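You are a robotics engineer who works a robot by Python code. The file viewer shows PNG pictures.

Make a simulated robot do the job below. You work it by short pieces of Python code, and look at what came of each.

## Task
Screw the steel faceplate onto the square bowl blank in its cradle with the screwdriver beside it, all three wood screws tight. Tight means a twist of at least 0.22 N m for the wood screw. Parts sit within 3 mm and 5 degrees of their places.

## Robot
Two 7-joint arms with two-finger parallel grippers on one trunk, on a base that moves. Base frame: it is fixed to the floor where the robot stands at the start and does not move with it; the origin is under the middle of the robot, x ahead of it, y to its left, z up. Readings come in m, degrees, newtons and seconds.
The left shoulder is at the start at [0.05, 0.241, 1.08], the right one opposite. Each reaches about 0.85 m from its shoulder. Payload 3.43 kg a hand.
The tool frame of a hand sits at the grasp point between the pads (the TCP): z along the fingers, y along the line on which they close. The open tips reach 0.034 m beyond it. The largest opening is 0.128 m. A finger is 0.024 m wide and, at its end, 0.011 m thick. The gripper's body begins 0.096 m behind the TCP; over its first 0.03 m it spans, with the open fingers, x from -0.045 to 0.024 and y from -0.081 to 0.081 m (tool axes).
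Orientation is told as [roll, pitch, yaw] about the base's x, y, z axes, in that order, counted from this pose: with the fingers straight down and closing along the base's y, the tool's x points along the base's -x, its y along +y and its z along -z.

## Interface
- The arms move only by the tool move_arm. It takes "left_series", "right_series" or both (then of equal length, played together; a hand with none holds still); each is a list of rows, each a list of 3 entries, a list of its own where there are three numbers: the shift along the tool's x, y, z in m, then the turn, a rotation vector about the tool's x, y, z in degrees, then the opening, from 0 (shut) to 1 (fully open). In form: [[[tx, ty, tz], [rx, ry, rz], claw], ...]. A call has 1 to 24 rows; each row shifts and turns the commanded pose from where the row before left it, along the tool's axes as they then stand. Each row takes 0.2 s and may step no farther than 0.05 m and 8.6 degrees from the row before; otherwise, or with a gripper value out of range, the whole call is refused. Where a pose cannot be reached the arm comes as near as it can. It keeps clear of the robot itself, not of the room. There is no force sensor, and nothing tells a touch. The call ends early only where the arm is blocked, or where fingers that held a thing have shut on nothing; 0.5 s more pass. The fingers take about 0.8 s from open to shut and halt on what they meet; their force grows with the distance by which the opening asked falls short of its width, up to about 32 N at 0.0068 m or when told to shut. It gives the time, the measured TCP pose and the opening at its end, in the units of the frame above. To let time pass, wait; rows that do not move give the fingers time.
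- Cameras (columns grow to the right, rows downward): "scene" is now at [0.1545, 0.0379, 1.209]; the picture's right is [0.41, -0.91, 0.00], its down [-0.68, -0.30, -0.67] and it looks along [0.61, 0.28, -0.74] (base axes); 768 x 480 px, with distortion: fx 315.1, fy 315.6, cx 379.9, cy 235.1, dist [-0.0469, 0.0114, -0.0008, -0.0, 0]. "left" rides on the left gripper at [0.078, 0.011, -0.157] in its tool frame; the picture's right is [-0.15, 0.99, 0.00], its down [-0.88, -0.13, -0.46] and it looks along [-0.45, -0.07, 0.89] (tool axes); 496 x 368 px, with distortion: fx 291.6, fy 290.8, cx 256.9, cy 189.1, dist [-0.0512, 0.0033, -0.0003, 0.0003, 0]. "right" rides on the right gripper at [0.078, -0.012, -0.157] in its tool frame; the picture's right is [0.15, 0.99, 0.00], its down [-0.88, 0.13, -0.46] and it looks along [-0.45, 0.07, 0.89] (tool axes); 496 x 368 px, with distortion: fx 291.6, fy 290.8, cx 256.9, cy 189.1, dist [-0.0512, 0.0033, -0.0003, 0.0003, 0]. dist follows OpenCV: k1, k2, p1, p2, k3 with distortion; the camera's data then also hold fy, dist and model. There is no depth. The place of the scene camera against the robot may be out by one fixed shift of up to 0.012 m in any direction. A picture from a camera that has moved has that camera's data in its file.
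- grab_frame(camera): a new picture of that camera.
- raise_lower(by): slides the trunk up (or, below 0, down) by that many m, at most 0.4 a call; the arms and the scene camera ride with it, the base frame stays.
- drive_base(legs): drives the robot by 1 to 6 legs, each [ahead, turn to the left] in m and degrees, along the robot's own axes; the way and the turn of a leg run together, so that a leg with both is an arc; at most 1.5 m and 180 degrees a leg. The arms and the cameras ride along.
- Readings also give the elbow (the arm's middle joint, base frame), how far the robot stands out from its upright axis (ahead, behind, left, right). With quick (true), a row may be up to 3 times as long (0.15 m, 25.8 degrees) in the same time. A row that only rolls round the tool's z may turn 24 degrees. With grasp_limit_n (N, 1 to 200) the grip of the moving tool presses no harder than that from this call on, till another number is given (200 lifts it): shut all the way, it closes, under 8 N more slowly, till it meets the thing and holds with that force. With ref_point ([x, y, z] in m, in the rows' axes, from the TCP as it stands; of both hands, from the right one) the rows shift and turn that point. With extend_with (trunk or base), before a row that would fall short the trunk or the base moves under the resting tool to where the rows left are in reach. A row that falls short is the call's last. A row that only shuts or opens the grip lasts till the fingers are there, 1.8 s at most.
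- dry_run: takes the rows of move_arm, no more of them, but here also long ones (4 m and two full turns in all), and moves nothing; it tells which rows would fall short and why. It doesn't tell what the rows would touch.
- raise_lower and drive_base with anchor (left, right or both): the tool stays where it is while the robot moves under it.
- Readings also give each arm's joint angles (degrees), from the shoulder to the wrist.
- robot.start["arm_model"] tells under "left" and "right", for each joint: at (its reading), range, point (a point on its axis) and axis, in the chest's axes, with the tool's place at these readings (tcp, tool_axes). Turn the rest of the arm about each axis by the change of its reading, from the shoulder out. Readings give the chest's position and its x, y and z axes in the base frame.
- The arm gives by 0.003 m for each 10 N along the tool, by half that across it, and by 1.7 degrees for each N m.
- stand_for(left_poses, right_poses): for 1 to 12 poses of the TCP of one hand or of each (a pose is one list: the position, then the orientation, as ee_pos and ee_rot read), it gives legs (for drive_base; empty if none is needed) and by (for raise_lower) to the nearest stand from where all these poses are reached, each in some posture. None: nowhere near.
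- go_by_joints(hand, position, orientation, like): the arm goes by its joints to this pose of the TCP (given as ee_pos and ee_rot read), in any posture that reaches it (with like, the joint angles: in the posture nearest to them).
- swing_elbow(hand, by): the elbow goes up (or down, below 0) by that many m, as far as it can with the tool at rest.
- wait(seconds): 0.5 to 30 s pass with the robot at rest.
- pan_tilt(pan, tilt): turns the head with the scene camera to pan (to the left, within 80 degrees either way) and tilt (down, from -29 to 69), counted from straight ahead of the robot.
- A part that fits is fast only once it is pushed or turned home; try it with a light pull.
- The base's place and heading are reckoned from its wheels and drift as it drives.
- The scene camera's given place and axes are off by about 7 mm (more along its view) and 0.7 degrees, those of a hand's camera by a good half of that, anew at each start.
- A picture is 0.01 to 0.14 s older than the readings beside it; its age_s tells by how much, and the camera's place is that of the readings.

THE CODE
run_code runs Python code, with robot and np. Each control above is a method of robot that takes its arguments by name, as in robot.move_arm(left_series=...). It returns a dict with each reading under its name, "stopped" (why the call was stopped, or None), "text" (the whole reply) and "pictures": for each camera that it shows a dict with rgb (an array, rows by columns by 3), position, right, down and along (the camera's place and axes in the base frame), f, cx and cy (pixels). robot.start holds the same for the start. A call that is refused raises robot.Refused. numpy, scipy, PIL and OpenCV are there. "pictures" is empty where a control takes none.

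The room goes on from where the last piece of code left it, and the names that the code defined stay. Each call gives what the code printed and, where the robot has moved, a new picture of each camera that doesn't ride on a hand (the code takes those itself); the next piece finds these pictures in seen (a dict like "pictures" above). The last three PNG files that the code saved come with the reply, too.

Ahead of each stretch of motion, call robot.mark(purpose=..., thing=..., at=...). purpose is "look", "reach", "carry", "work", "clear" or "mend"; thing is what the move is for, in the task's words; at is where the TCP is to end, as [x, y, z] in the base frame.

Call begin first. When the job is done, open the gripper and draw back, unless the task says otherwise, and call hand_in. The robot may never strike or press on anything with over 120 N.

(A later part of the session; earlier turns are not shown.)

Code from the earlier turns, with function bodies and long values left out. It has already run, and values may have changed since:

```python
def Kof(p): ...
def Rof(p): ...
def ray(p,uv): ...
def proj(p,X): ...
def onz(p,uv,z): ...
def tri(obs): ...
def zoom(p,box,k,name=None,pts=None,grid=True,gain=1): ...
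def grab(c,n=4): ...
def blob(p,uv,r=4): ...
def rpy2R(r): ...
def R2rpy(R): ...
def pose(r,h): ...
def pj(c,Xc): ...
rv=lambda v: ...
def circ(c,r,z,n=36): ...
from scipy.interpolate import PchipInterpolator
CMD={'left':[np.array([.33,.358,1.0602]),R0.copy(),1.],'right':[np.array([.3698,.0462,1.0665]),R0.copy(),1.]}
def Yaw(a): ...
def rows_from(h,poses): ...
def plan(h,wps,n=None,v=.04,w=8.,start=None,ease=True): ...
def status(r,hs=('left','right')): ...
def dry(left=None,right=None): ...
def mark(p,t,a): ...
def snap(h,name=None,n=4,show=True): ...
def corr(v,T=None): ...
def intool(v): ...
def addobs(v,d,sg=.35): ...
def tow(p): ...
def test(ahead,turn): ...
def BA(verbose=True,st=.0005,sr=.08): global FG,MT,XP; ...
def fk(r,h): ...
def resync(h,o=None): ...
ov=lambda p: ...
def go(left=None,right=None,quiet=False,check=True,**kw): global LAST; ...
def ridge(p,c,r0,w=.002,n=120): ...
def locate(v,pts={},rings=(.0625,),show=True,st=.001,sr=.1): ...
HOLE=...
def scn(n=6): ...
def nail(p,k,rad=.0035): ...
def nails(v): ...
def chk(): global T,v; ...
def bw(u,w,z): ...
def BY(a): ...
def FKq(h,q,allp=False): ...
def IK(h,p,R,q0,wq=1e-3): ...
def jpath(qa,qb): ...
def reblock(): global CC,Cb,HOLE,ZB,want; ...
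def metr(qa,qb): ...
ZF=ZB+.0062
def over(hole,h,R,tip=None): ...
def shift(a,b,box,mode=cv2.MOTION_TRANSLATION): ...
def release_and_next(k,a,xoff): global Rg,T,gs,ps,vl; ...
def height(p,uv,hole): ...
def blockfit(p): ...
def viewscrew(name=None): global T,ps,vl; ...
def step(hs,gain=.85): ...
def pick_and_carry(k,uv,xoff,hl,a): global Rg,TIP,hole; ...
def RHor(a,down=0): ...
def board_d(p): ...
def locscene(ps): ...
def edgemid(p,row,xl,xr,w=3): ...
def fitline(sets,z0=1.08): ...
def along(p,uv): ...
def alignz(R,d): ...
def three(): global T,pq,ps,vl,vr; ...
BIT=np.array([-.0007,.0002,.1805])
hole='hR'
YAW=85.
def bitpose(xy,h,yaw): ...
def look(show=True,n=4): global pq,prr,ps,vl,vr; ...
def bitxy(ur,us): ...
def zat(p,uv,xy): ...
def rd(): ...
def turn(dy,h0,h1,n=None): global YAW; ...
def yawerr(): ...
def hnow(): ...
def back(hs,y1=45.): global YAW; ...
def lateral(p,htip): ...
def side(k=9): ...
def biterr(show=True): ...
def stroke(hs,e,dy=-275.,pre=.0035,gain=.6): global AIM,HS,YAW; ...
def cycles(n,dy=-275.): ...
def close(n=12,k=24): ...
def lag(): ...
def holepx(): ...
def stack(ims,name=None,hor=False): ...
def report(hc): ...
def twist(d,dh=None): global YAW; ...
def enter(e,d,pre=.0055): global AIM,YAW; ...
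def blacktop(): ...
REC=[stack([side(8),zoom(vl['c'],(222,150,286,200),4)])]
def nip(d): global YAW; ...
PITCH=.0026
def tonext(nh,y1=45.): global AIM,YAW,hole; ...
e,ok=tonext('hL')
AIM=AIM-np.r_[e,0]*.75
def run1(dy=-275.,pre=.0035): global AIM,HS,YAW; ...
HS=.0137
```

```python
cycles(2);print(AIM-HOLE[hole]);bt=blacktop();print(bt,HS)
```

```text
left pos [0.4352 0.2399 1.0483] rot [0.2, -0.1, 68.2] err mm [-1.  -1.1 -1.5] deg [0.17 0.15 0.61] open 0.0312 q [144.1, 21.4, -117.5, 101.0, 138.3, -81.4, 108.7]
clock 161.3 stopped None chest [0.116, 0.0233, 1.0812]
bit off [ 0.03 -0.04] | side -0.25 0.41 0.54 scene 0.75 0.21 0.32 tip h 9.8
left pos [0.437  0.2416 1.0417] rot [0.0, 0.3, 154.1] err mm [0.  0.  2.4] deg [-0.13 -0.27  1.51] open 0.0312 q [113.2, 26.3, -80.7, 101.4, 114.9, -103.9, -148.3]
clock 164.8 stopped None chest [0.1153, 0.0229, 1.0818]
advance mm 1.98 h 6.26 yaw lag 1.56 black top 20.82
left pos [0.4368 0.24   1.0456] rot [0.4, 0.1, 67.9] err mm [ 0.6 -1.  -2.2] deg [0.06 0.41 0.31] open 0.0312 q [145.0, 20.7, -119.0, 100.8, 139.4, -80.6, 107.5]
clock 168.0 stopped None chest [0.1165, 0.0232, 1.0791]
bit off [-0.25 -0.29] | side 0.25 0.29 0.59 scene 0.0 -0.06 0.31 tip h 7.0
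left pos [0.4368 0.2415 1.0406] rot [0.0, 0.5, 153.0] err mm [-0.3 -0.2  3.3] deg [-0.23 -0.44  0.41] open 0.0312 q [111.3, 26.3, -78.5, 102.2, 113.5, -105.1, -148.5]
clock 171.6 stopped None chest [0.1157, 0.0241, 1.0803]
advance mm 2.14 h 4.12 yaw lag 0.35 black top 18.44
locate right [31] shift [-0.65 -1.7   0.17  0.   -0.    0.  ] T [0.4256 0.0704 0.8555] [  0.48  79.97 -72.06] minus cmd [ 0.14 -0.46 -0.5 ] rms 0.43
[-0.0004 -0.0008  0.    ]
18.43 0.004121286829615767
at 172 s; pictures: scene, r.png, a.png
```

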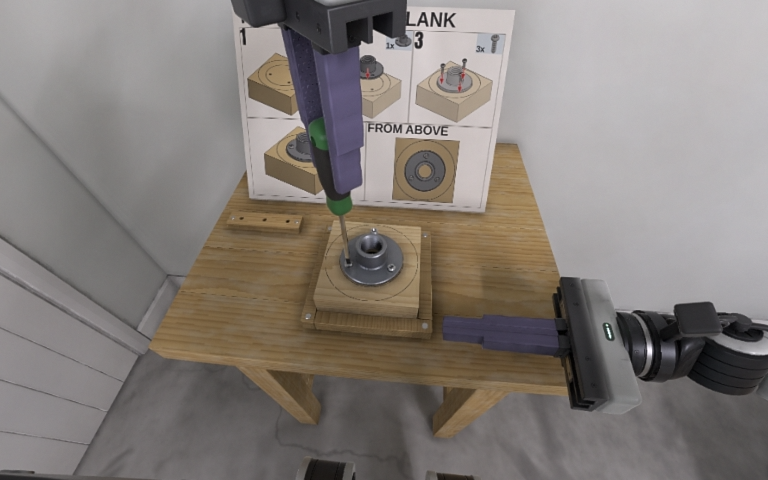

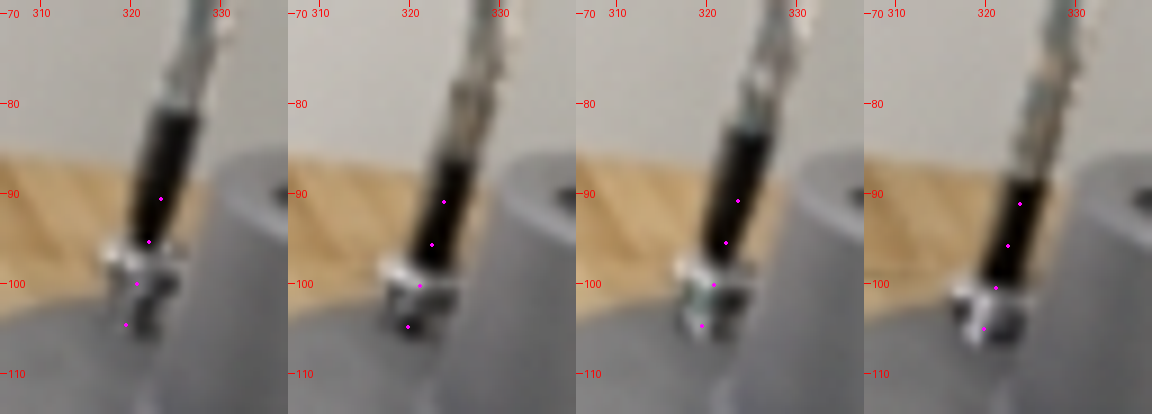

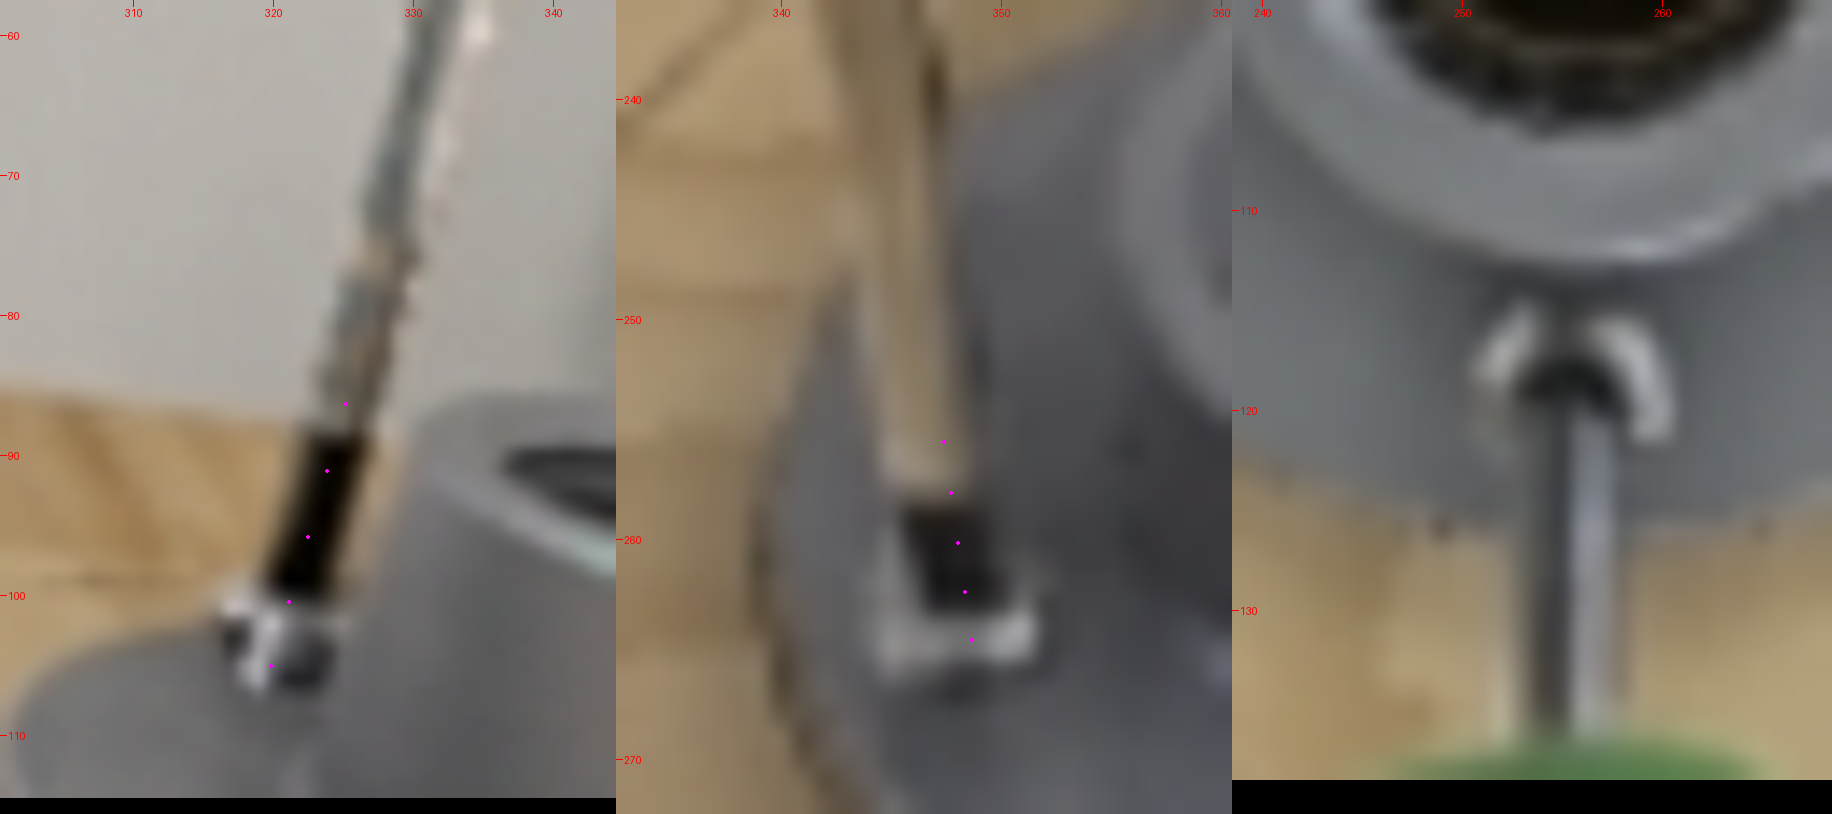

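```python
back(HS);look(False);e,ok=biterr()
assert ok and np.linalg.norm(e)<.003
L=enter(e,212.);print(L);look()
```

```text
left pos [0.4362 0.2411 1.0427] rot [0.1, -0.1, 67.7] err mm [-0.1 -0.1 -3. ] deg [0.13 0.05 0.11] open 0.0312 q [143.7, 21.5, -117.6, 101.4, 137.9, -81.0, 108.4]
clock 174.9 stopped None chest [0.1159, 0.0236, 1.0797]
bit off [-0.81  0.15] | side 1.0 0.49 0.7 scene 0.5 0.52 0.4 tip h 4.1
yaw -167.0 lag [0.61, 0.55, 0.47] h 2.74 press mm 5.6 black 17.04 handle 248.94 open 0.0312 q7 -86.8 t 178.0
0.54
locate right [38] shift [-0.76 -1.66  0.21 -0.03 -0.04  0.  ] T [0.4253 0.0704 0.8554] [  0.58  79.93 -72.  ] minus cmd [-0.14 -0.42 -0.56] rms 0.5
at 178 s; pictures: scene, r.png, a.png
```

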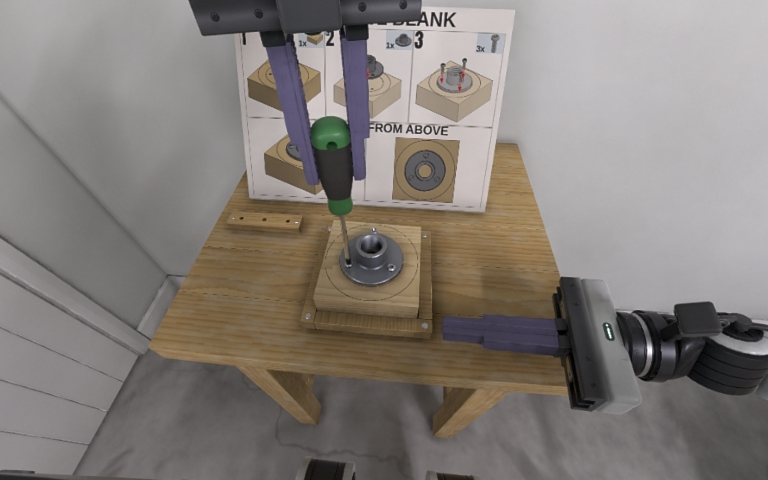

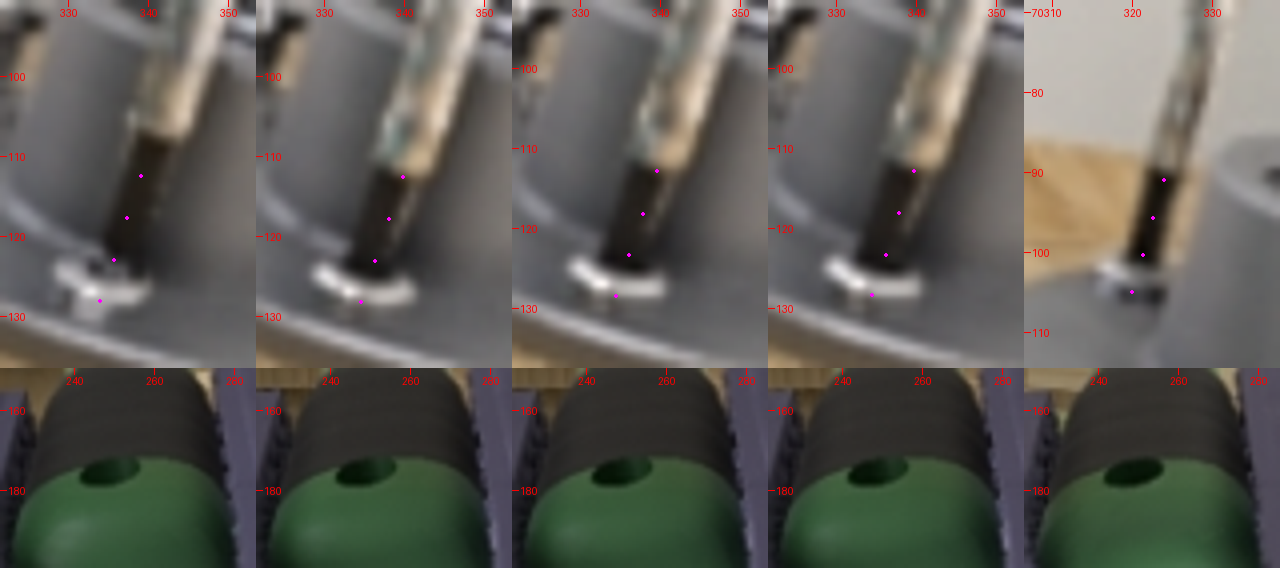

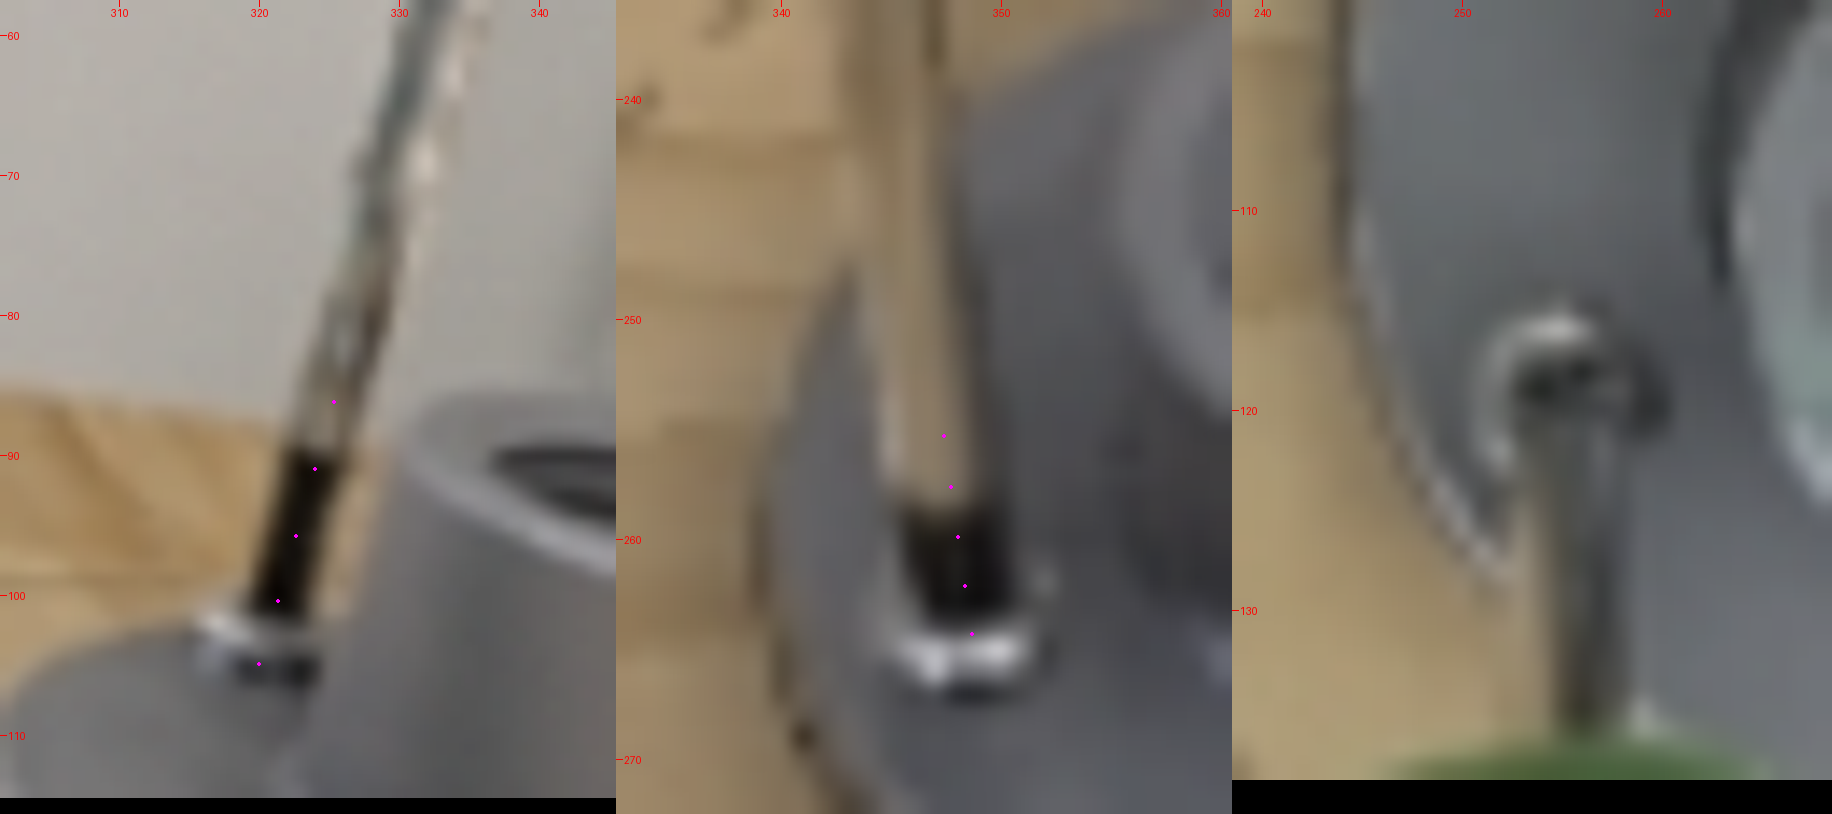

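```python
REC=REC[-1:]
while YAW>-240:
    L=twist(14.)
    if L>.8: break
print(L)
```

```text
yaw -181.0 lag [0.51, 0.45, 0.54] h 2.47 press mm 5.5 black 16.61 handle 249.12 open 0.0312 q7 -99.7 t 178.6
yaw -195.0 lag [0.31, 0.16, 0.35] h 2.82 press mm 5.9 black 16.64 handle 249.28 open 0.0312 q7 -114.9 t 179.5
yaw -209.0 lag [0.21, 0.17, 0.15] h 2.22 press mm 5.4 black 16.45 handle 249.21 open 0.0312 q7 -128.2 t 180.3
yaw -223.0 lag [0.41, 0.29, 0.33] h 2.13 press mm 5.4 black 16.41 handle 249.57 open 0.0312 q7 -141.5 t 181.2
yaw -237.0 lag [1.21, 1.29, 1.33] h 1.92 press mm 5.3 black 16.43 handle 250.19 open 0.0312 q7 -154.1 t 182.0
1.28
at 182 s; pictures: scene, r.png
```

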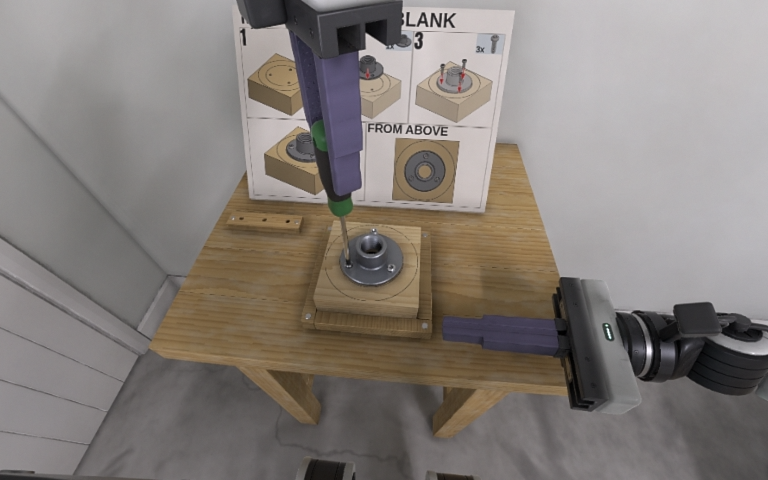

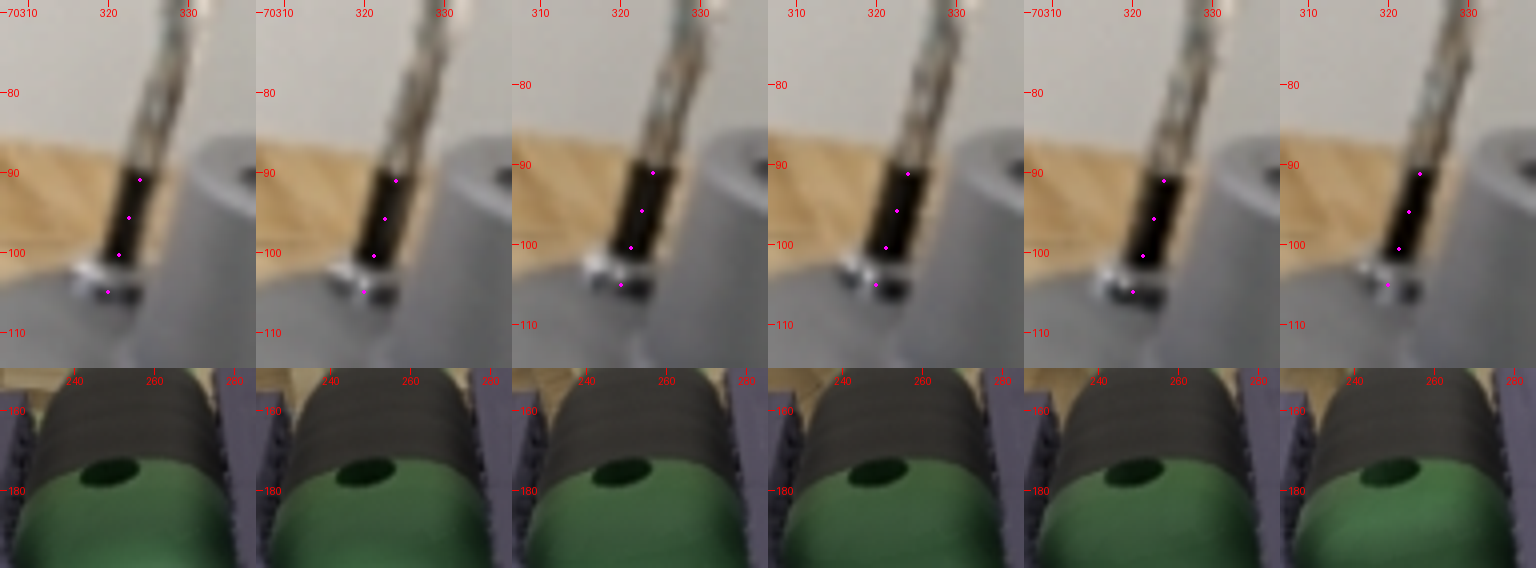

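```python
print(nip(1.5))
```

```text
yaw -238.5 lag [1.21, 1.13, 1.1] h 2.77 press mm 6.2 black 16.46 handle 250.65 open 0.0312 q7 -155.5 t 182.6
1.15
at 183 s; pictures: scene, r.png
```

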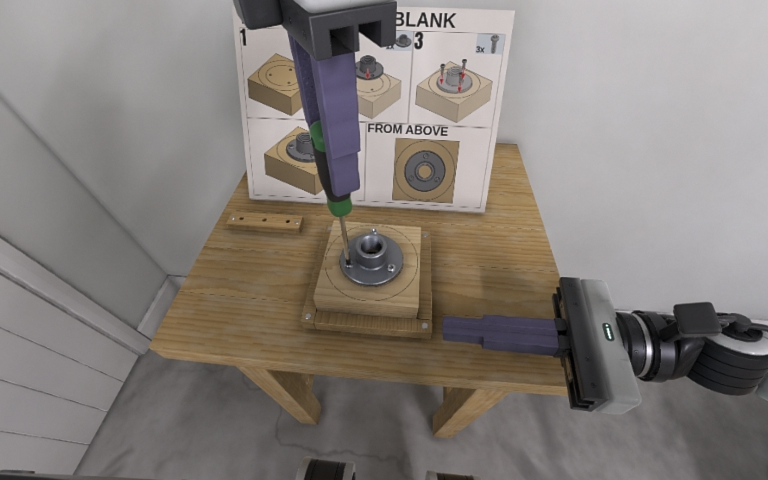

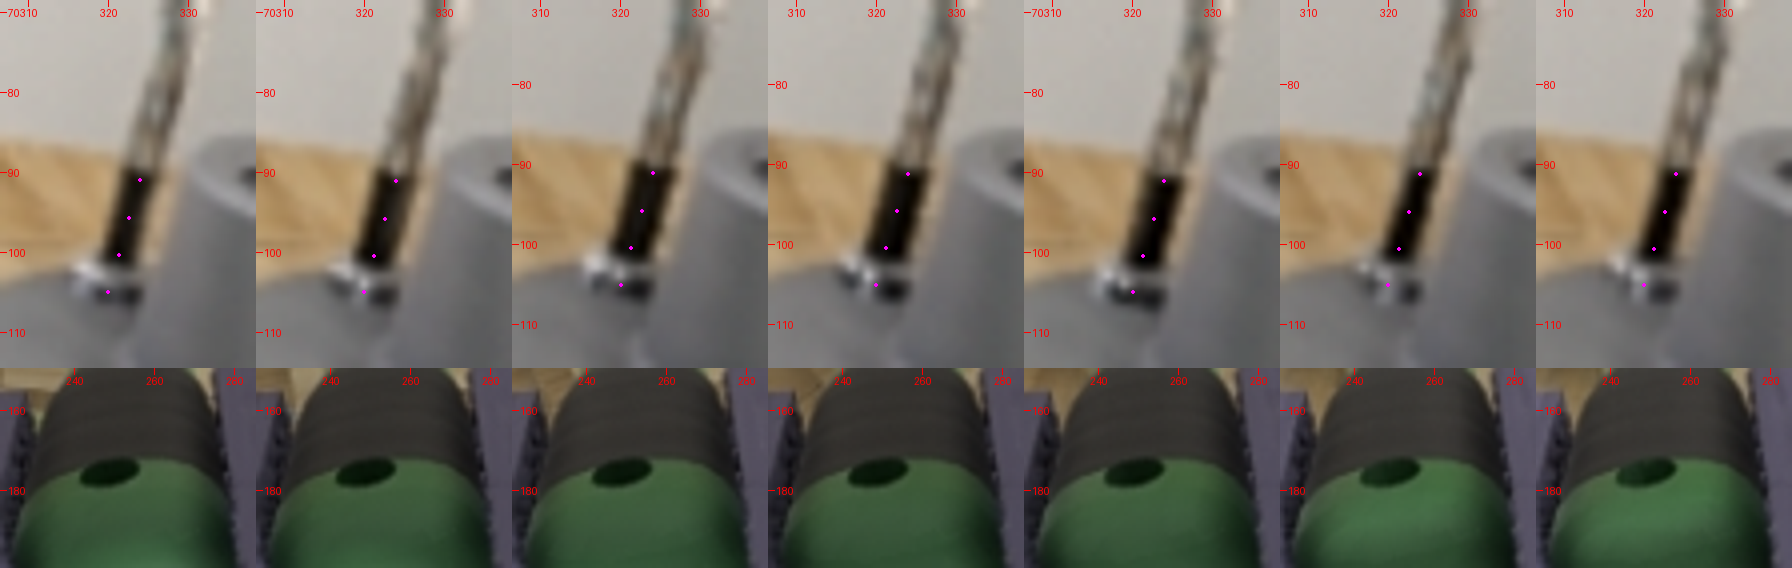

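```python
for y in(70,0,-60,-120,-180,-230):
    p,R,_=bitpose(HOLE['hF'],0,y);print(y,[round(float(board_d(p+R@np.array(o))),3) for o in([.11,.01,-.157],[0,.081,-.096],[0,-.081,-.096],[0,0,0])])
def tonext(nh,y1=70.):
    global AIM,YAW,hole
    A0=AIM.copy();A1=HOLE[nh]+(AIM-HOLE[hole])
    mark('carry','screwdriver',bitpose(A1,.0210,y1)[0])
    P_=[bitpose(A0,.004,YAW+1.5),bitpose(A0,.012,YAW+7)]
    n=8;yr=y1-n*8.3;k=int(np.ceil((yr-YAW-7)/23.8));h1=.012+.0013*k
    P_+=[bitpose(A0,.012+.0013*(i+1),YAW+7+(yr-YAW-7)*(i+1)/k) for i in range(k)]
    f=PchipInterpolator([0,.2,.48,.76,1],[[0,h1],[.1,.033],[.52,.036],[.95,.032],[1,.0210]])
    for i in range(n):
        s=(i+1)/n;a,h=f(s);P_.append(bitpose(A0+(A1-A0)*a,h,yr+(y1-yr)*s))
    go(left=P_)
    AIM=A1;YAW=y1;hole=nh
    look();rd();return biterr()
p,R,_=bitpose(HOLE['hF'],0,-180)
assert min(abs(board_d(bitpose(HOLE['hF'],0,y)[0]+BY(y)@np.array([.11,.01,-.157]))) for y in range(-230,70,10))>.02
e,ok=tonext('hF');print(e,ok)
```

```text
70 [0.342, 0.336, 0.205, 0.222]
0 [0.397, 0.271, 0.271, 0.223]
-60 [0.342, 0.211, 0.332, 0.222]
-120 [0.246, 0.21, 0.331, 0.222]
-180 [0.206, 0.27, 0.27, 0.221]
-230 [0.247, 0.324, 0.217, 0.221]
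left pos [0.4916 0.235  1.054 ] rot [0.2, 0.0, 92.8] err mm [-0.6  1.1 -3.6] deg [-0.01  0.2   0.21] open 0.0312 q [139.1, 13.8, -118.0, 86.4, 138.5, -84.2, 128.0]
clock 186.9 stopped None chest [0.1158, 0.0233, 1.0814]
locate right [34] shift [-0.5  -1.71 -0.26 -0.01  0.03  0.  ] T [0.4259 0.0708 0.8552] [ -0.14  79.96 -72.69] minus cmd [ 0.43 -0.02 -0.81] rms 0.53
{'ee': array([-1. ,  0.1, 17.4]), 'camp': array([-1.1, -2.2, 18. ]), 'fk': array([-1.3, -1.6, 17.8]), 'cmd': array([ 0.2, -0.9, 21. ])}
bit off [0.21 0.29] | side 0.0 -0.51 0.41 scene -0.25 -0.06 0.37 tip h 16.1
[0.0002 0.0003] 1
at 187 s; pictures: scene, a.png
```

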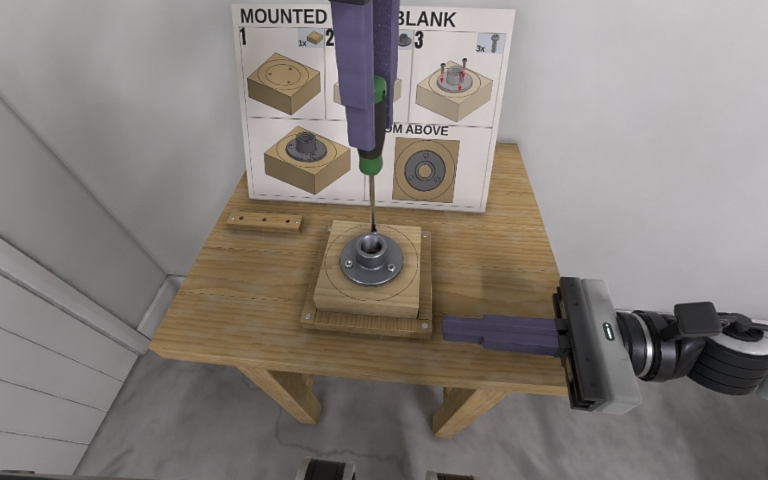

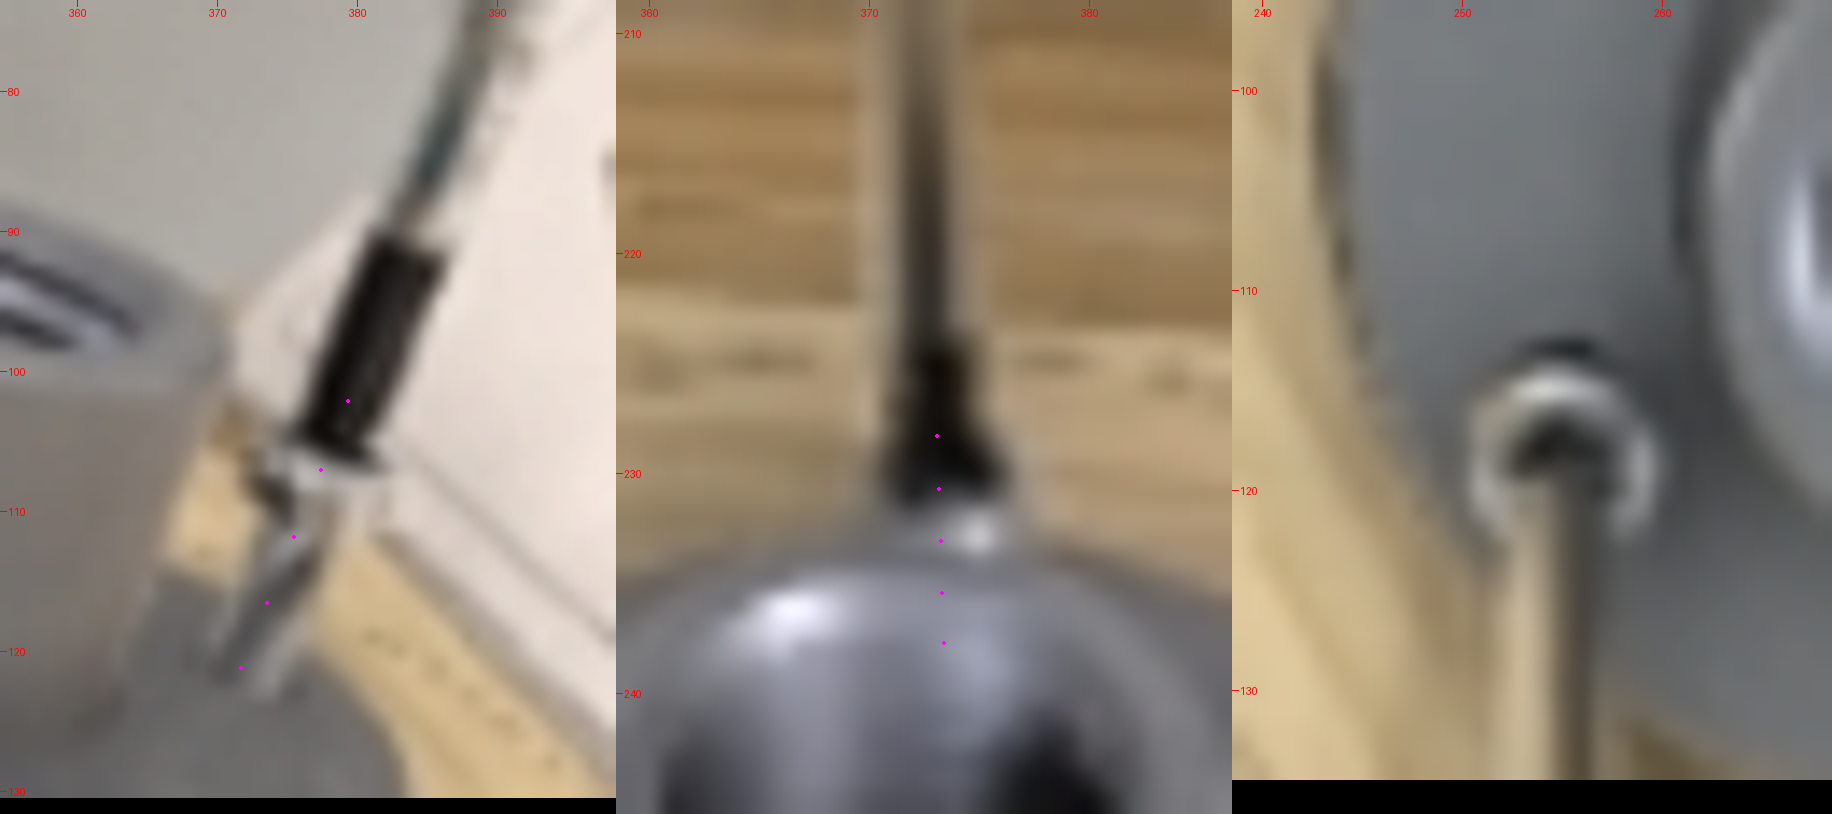

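```python
HS=.0155
mark('work','wood screw',bitpose(AIM,.002,-200)[0])
dy=-300.;n=13;pre=.0035
go(left=[bitpose(AIM,HS+.001,YAW),bitpose(AIM,HS-.0025,YAW)]+[bitpose(AIM,HS-pre+PITCH*dy/360*(i+1)/n,YAW+dy*(i+1)/n) for i in range(n)]);YAW+=dy
look();rd();print(hnow(),blacktop(),lag());biterr()
```

```text
left pos [0.492  0.2347 1.0495] rot [0.2, 0.5, 153.9] err mm [-0.6  0.2  3.1] deg [-0.4  -0.36  1.31] open 0.0312 q [112.9, 18.7, -82.6, 87.0, 111.7, -104.7, -155.9]
clock 190.3 stopped None chest [0.1155, 0.0228, 1.0802]
locate right [38] shift [-1.42 -1.44 -0.16 -0.01 -0.02  0.01] T [0.425  0.0704 0.8556] [  0.38  79.95 -72.32] minus cmd [-0.44 -0.48 -0.44] rms 0.44
{'ee': array([ 0.7, -2. , 12.9]), 'camp': array([ 2.5, -2.6, 13.4]), 'fk': array([ 1. , -2.7, 12.8]), 'cmd': array([ 0.2, -0.9,  9.8])}
0.01303416359646925 27.33 1.31
bit off [ 0.22 -0.06] | side 0.25 -0.97 0.48 scene -0.5 -0.4 0.5 tip h 11.3
at 190 s; pictures: scene, a.png
```

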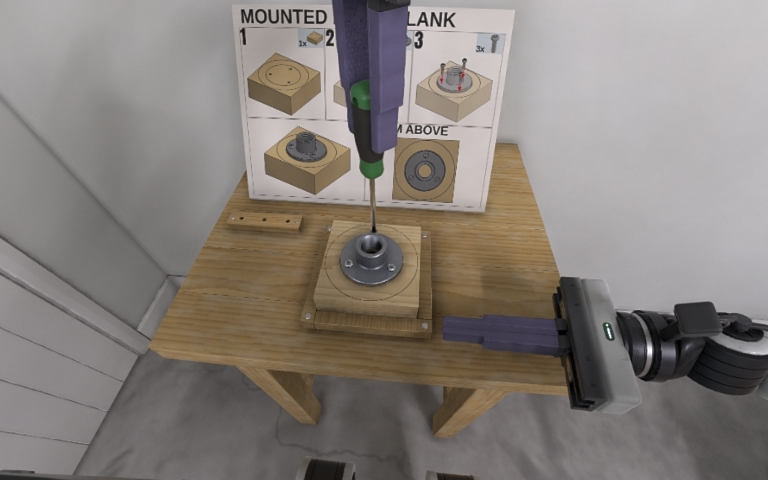

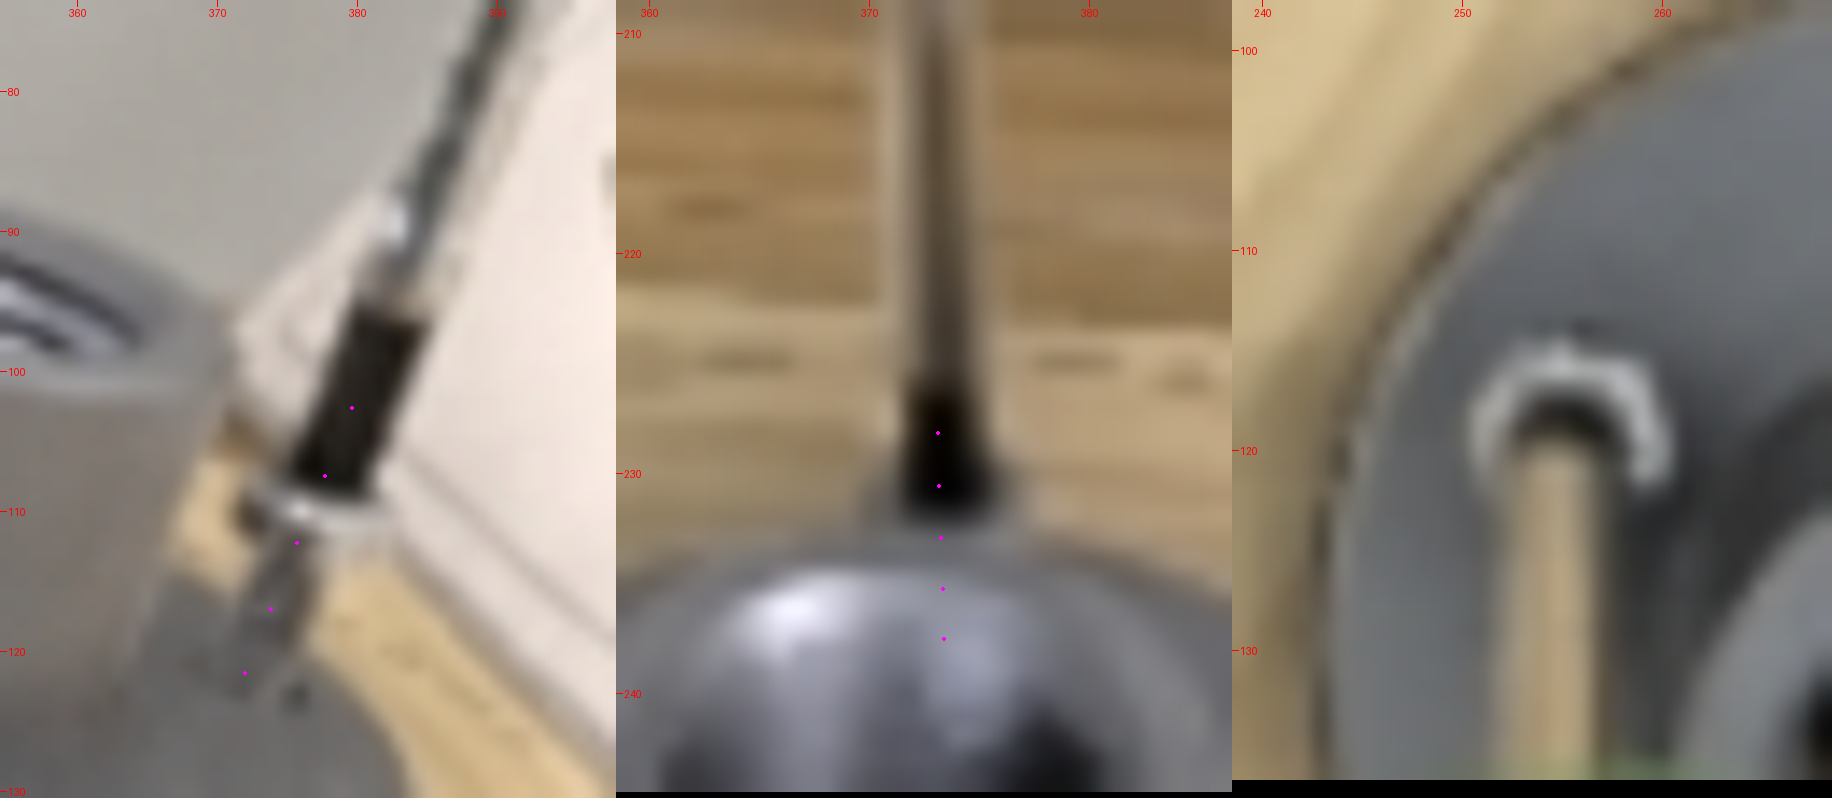

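```python
HS=.0132
cycles(3);print(AIM-HOLE[hole])
```

```text
left pos [0.4905 0.2362 1.051 ] rot [-0.1, 0.4, 68.1] err mm [-1.3  2.3 -3.8] deg [-0.41  0.06  0.51] open 0.0312 q [140.1, 13.8, -119.6, 87.3, 139.6, -82.7, 102.5]
clock 193.6 stopped None chest [0.1163, 0.024, 1.0803]
bit off [-0.06 -0.35] | side 0.25 -0.43 0.51 scene -1.25 -0.55 0.34 tip h 12.8
left pos [0.4918 0.2338 1.0482] rot [0.1, 0.5, 154.1] err mm [-0.9 -0.9  3.9] deg [-0.31 -0.4   1.51] open 0.0312 q [112.6, 18.8, -82.4, 87.6, 111.3, -104.6, -155.4]
clock 197.2 stopped None chest [0.1159, 0.0235, 1.0803]
advance mm 1.75 h 11.45 yaw lag 1.43 black top 25.38
left pos [0.4913 0.2342 1.0491] rot [0.1, 0.1, 67.8] err mm [-0.6  0.1 -3.9] deg [-0.05  0.13  0.21] open 0.0312 q [139.4, 13.5, -119.0, 87.0, 138.9, -83.1, 102.9]
clock 200.4 stopped None chest [0.1163, 0.0232, 1.0817]
bit off [0.95 0.16] | side -1.0 -0.77 0.53 scene -0.5 -0.25 0.37 tip h 11.2
left pos [0.4912 0.2335 1.0463] rot [0.1, 0.6, 153.9] err mm [-0.9 -1.1  3.8] deg [-0.36 -0.49  1.31] open 0.0312 q [112.5, 19.0, -82.6, 87.9, 111.3, -104.3, -155.4]
clock 203.9 stopped None chest [0.1158, 0.0229, 1.0812]
advance mm 1.73 h 9.71 yaw lag 1.32 black top 23.43
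left pos [0.49   0.2349 1.0466] rot [0.0, 0.3, 67.8] err mm [-1.3  0.9 -4.7] deg [-0.28  0.11  0.21] open 0.0312 q [140.0, 13.5, -119.9, 87.4, 139.6, -82.3, 102.4]
clock 207.2 stopped None chest [0.1161, 0.024, 1.0817]
bit off [ 0.47 -0.49] | side -0.5 -0.52 0.53 scene -0.75 -0.6 0.45 tip h 9.1
left pos [0.4897 0.2339 1.0426] rot [0.0, 1.0, 153.9] err mm [-2.1 -1.   1.8] deg [-0.45 -0.89  1.31] open 0.0312 q [112.6, 19.5, -82.9, 88.8, 111.3, -103.6, -155.3]
clock 210.9 stopped None chest [0.114, 0.0231, 1.0799]
advance mm 3.03 h 6.69 yaw lag 1.28 black top 21.45
locate right [37] shift [-0.11 -1.86  0.4  -0.01 -0.   -0.  ] T [0.4251 0.0704 0.8555] [  0.54  79.97 -72.14] minus cmd [-0.35 -0.42 -0.54] rms 0.4
[-0.0006 -0.0005  0.    ]
at 211 s; pictures: scene, r.png, a.png
```

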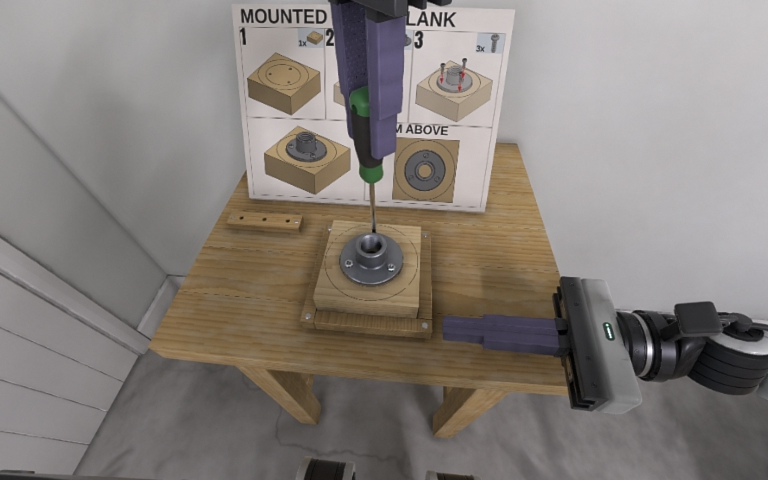

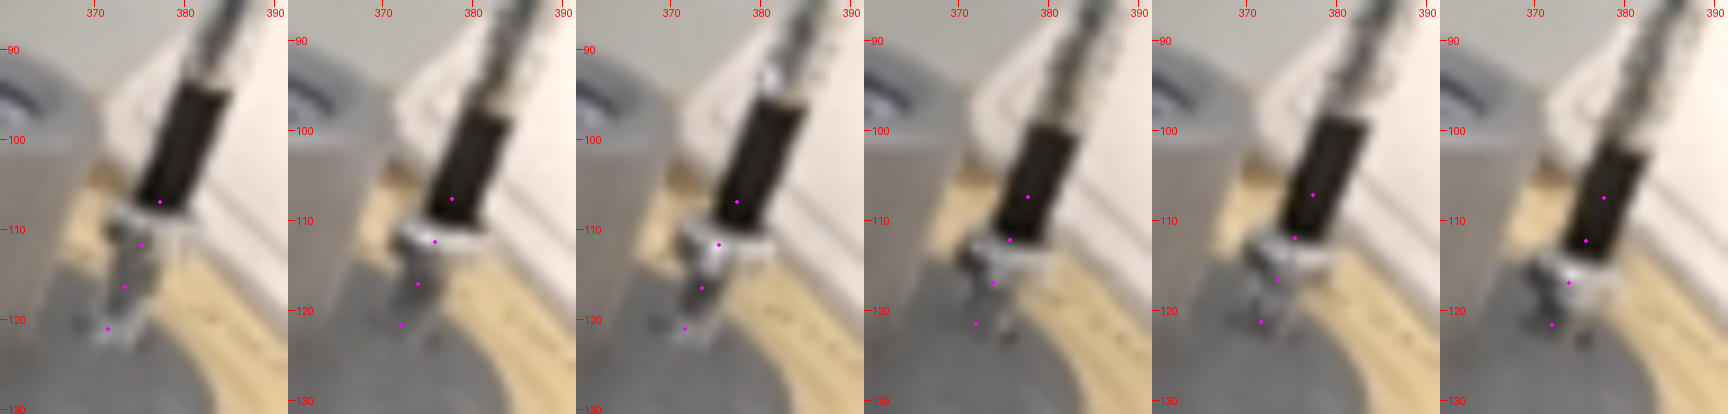

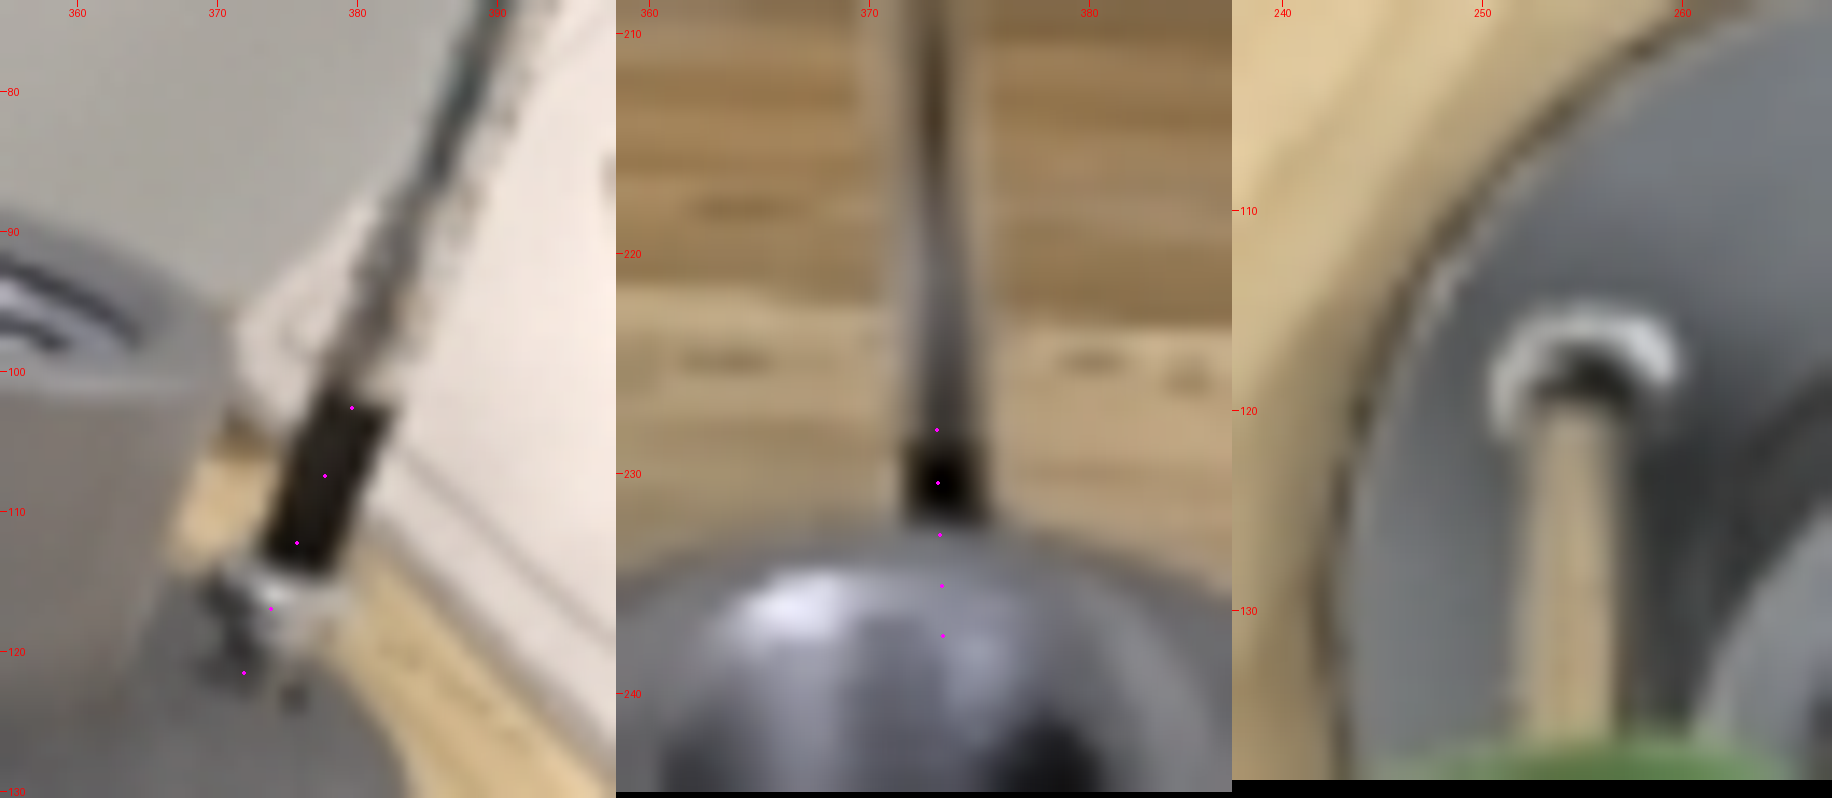

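```python
HS=.0073;ims=[]
for i in range(2):
    back(HS+.0015);look(False);e,ok=biterr();ims.append(side())
    assert ok and np.linalg.norm(e)<.003
    stroke(HS,e);ims.append(side());bt=blacktop();HS=(bt-14.2)/1e3
stack(ims,'r.png',True);look();print(blacktop(),HS)
```

```text
left pos [0.4898 0.2351 1.0475] rot [0.0, -0.1, 68.0] err mm [-1.2  0.8 -2.9] deg [ 0.09 -0.04  0.41] open 0.0312 q [139.8, 13.9, -119.4, 88.0, 138.8, -82.5, 103.2]
clock 214.1 stopped None chest [0.1158, 0.0241, 1.0809]
bit off [-1.19  1.72] | side 1.5 1.22 0.53 scene 2.0 2.03 0.39 tip h 8.8
left pos [0.4912 0.233  1.042 ] rot [-0.3, 0.6, 154.4] err mm [-1.3 -0.9  3.6] deg [ 0.   -0.67  1.81] open 0.0312 q [110.0, 18.9, -79.8, 88.9, 108.8, -105.9, -153.7]
clock 217.5 stopped None chest [0.1144, 0.0231, 1.0817]
advance mm 1.44 h 5.86 yaw lag 1.77 black top 20.15
left pos [0.4916 0.2345 1.0439] rot [0.0, -0.2, 67.8] err mm [-0.1  1.2 -5.1] deg [ 0.19 -0.08  0.21] open 0.0312 q [139.6, 13.5, -119.7, 88.1, 138.8, -81.9, 103.0]
clock 220.9 stopped None chest [0.1162, 0.0238, 1.0817]
bit off [0.01 0.16] | side 0.25 -0.45 0.63 scene -0.25 -0.15 0.36 tip h 5.8
left pos [0.4908 0.2351 1.0398] rot [-0.2, 0.9, 153.1] err mm [-1.7  1.3  2.8] deg [-0.23 -0.89  0.51] open 0.0312 q [109.8, 19.1, -79.8, 89.0, 108.8, -105.7, -155.1]
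clock 224.3 stopped None chest [0.1147, 0.0241, 1.0805]
advance mm 2.28 h 3.67 yaw lag 0.49 black top 18.23
locate right [34] shift [-1.02 -1.85  0.14 -0.01 -0.01  0.  ] T [0.4248 0.0702 0.8555] [  0.51  80.01 -72.19] minus cmd [-0.6  -0.61 -0.49] rms 0.38
18.23 0.0040300000000000015
at 224 s; pictures: scene, r.png, a.png
```

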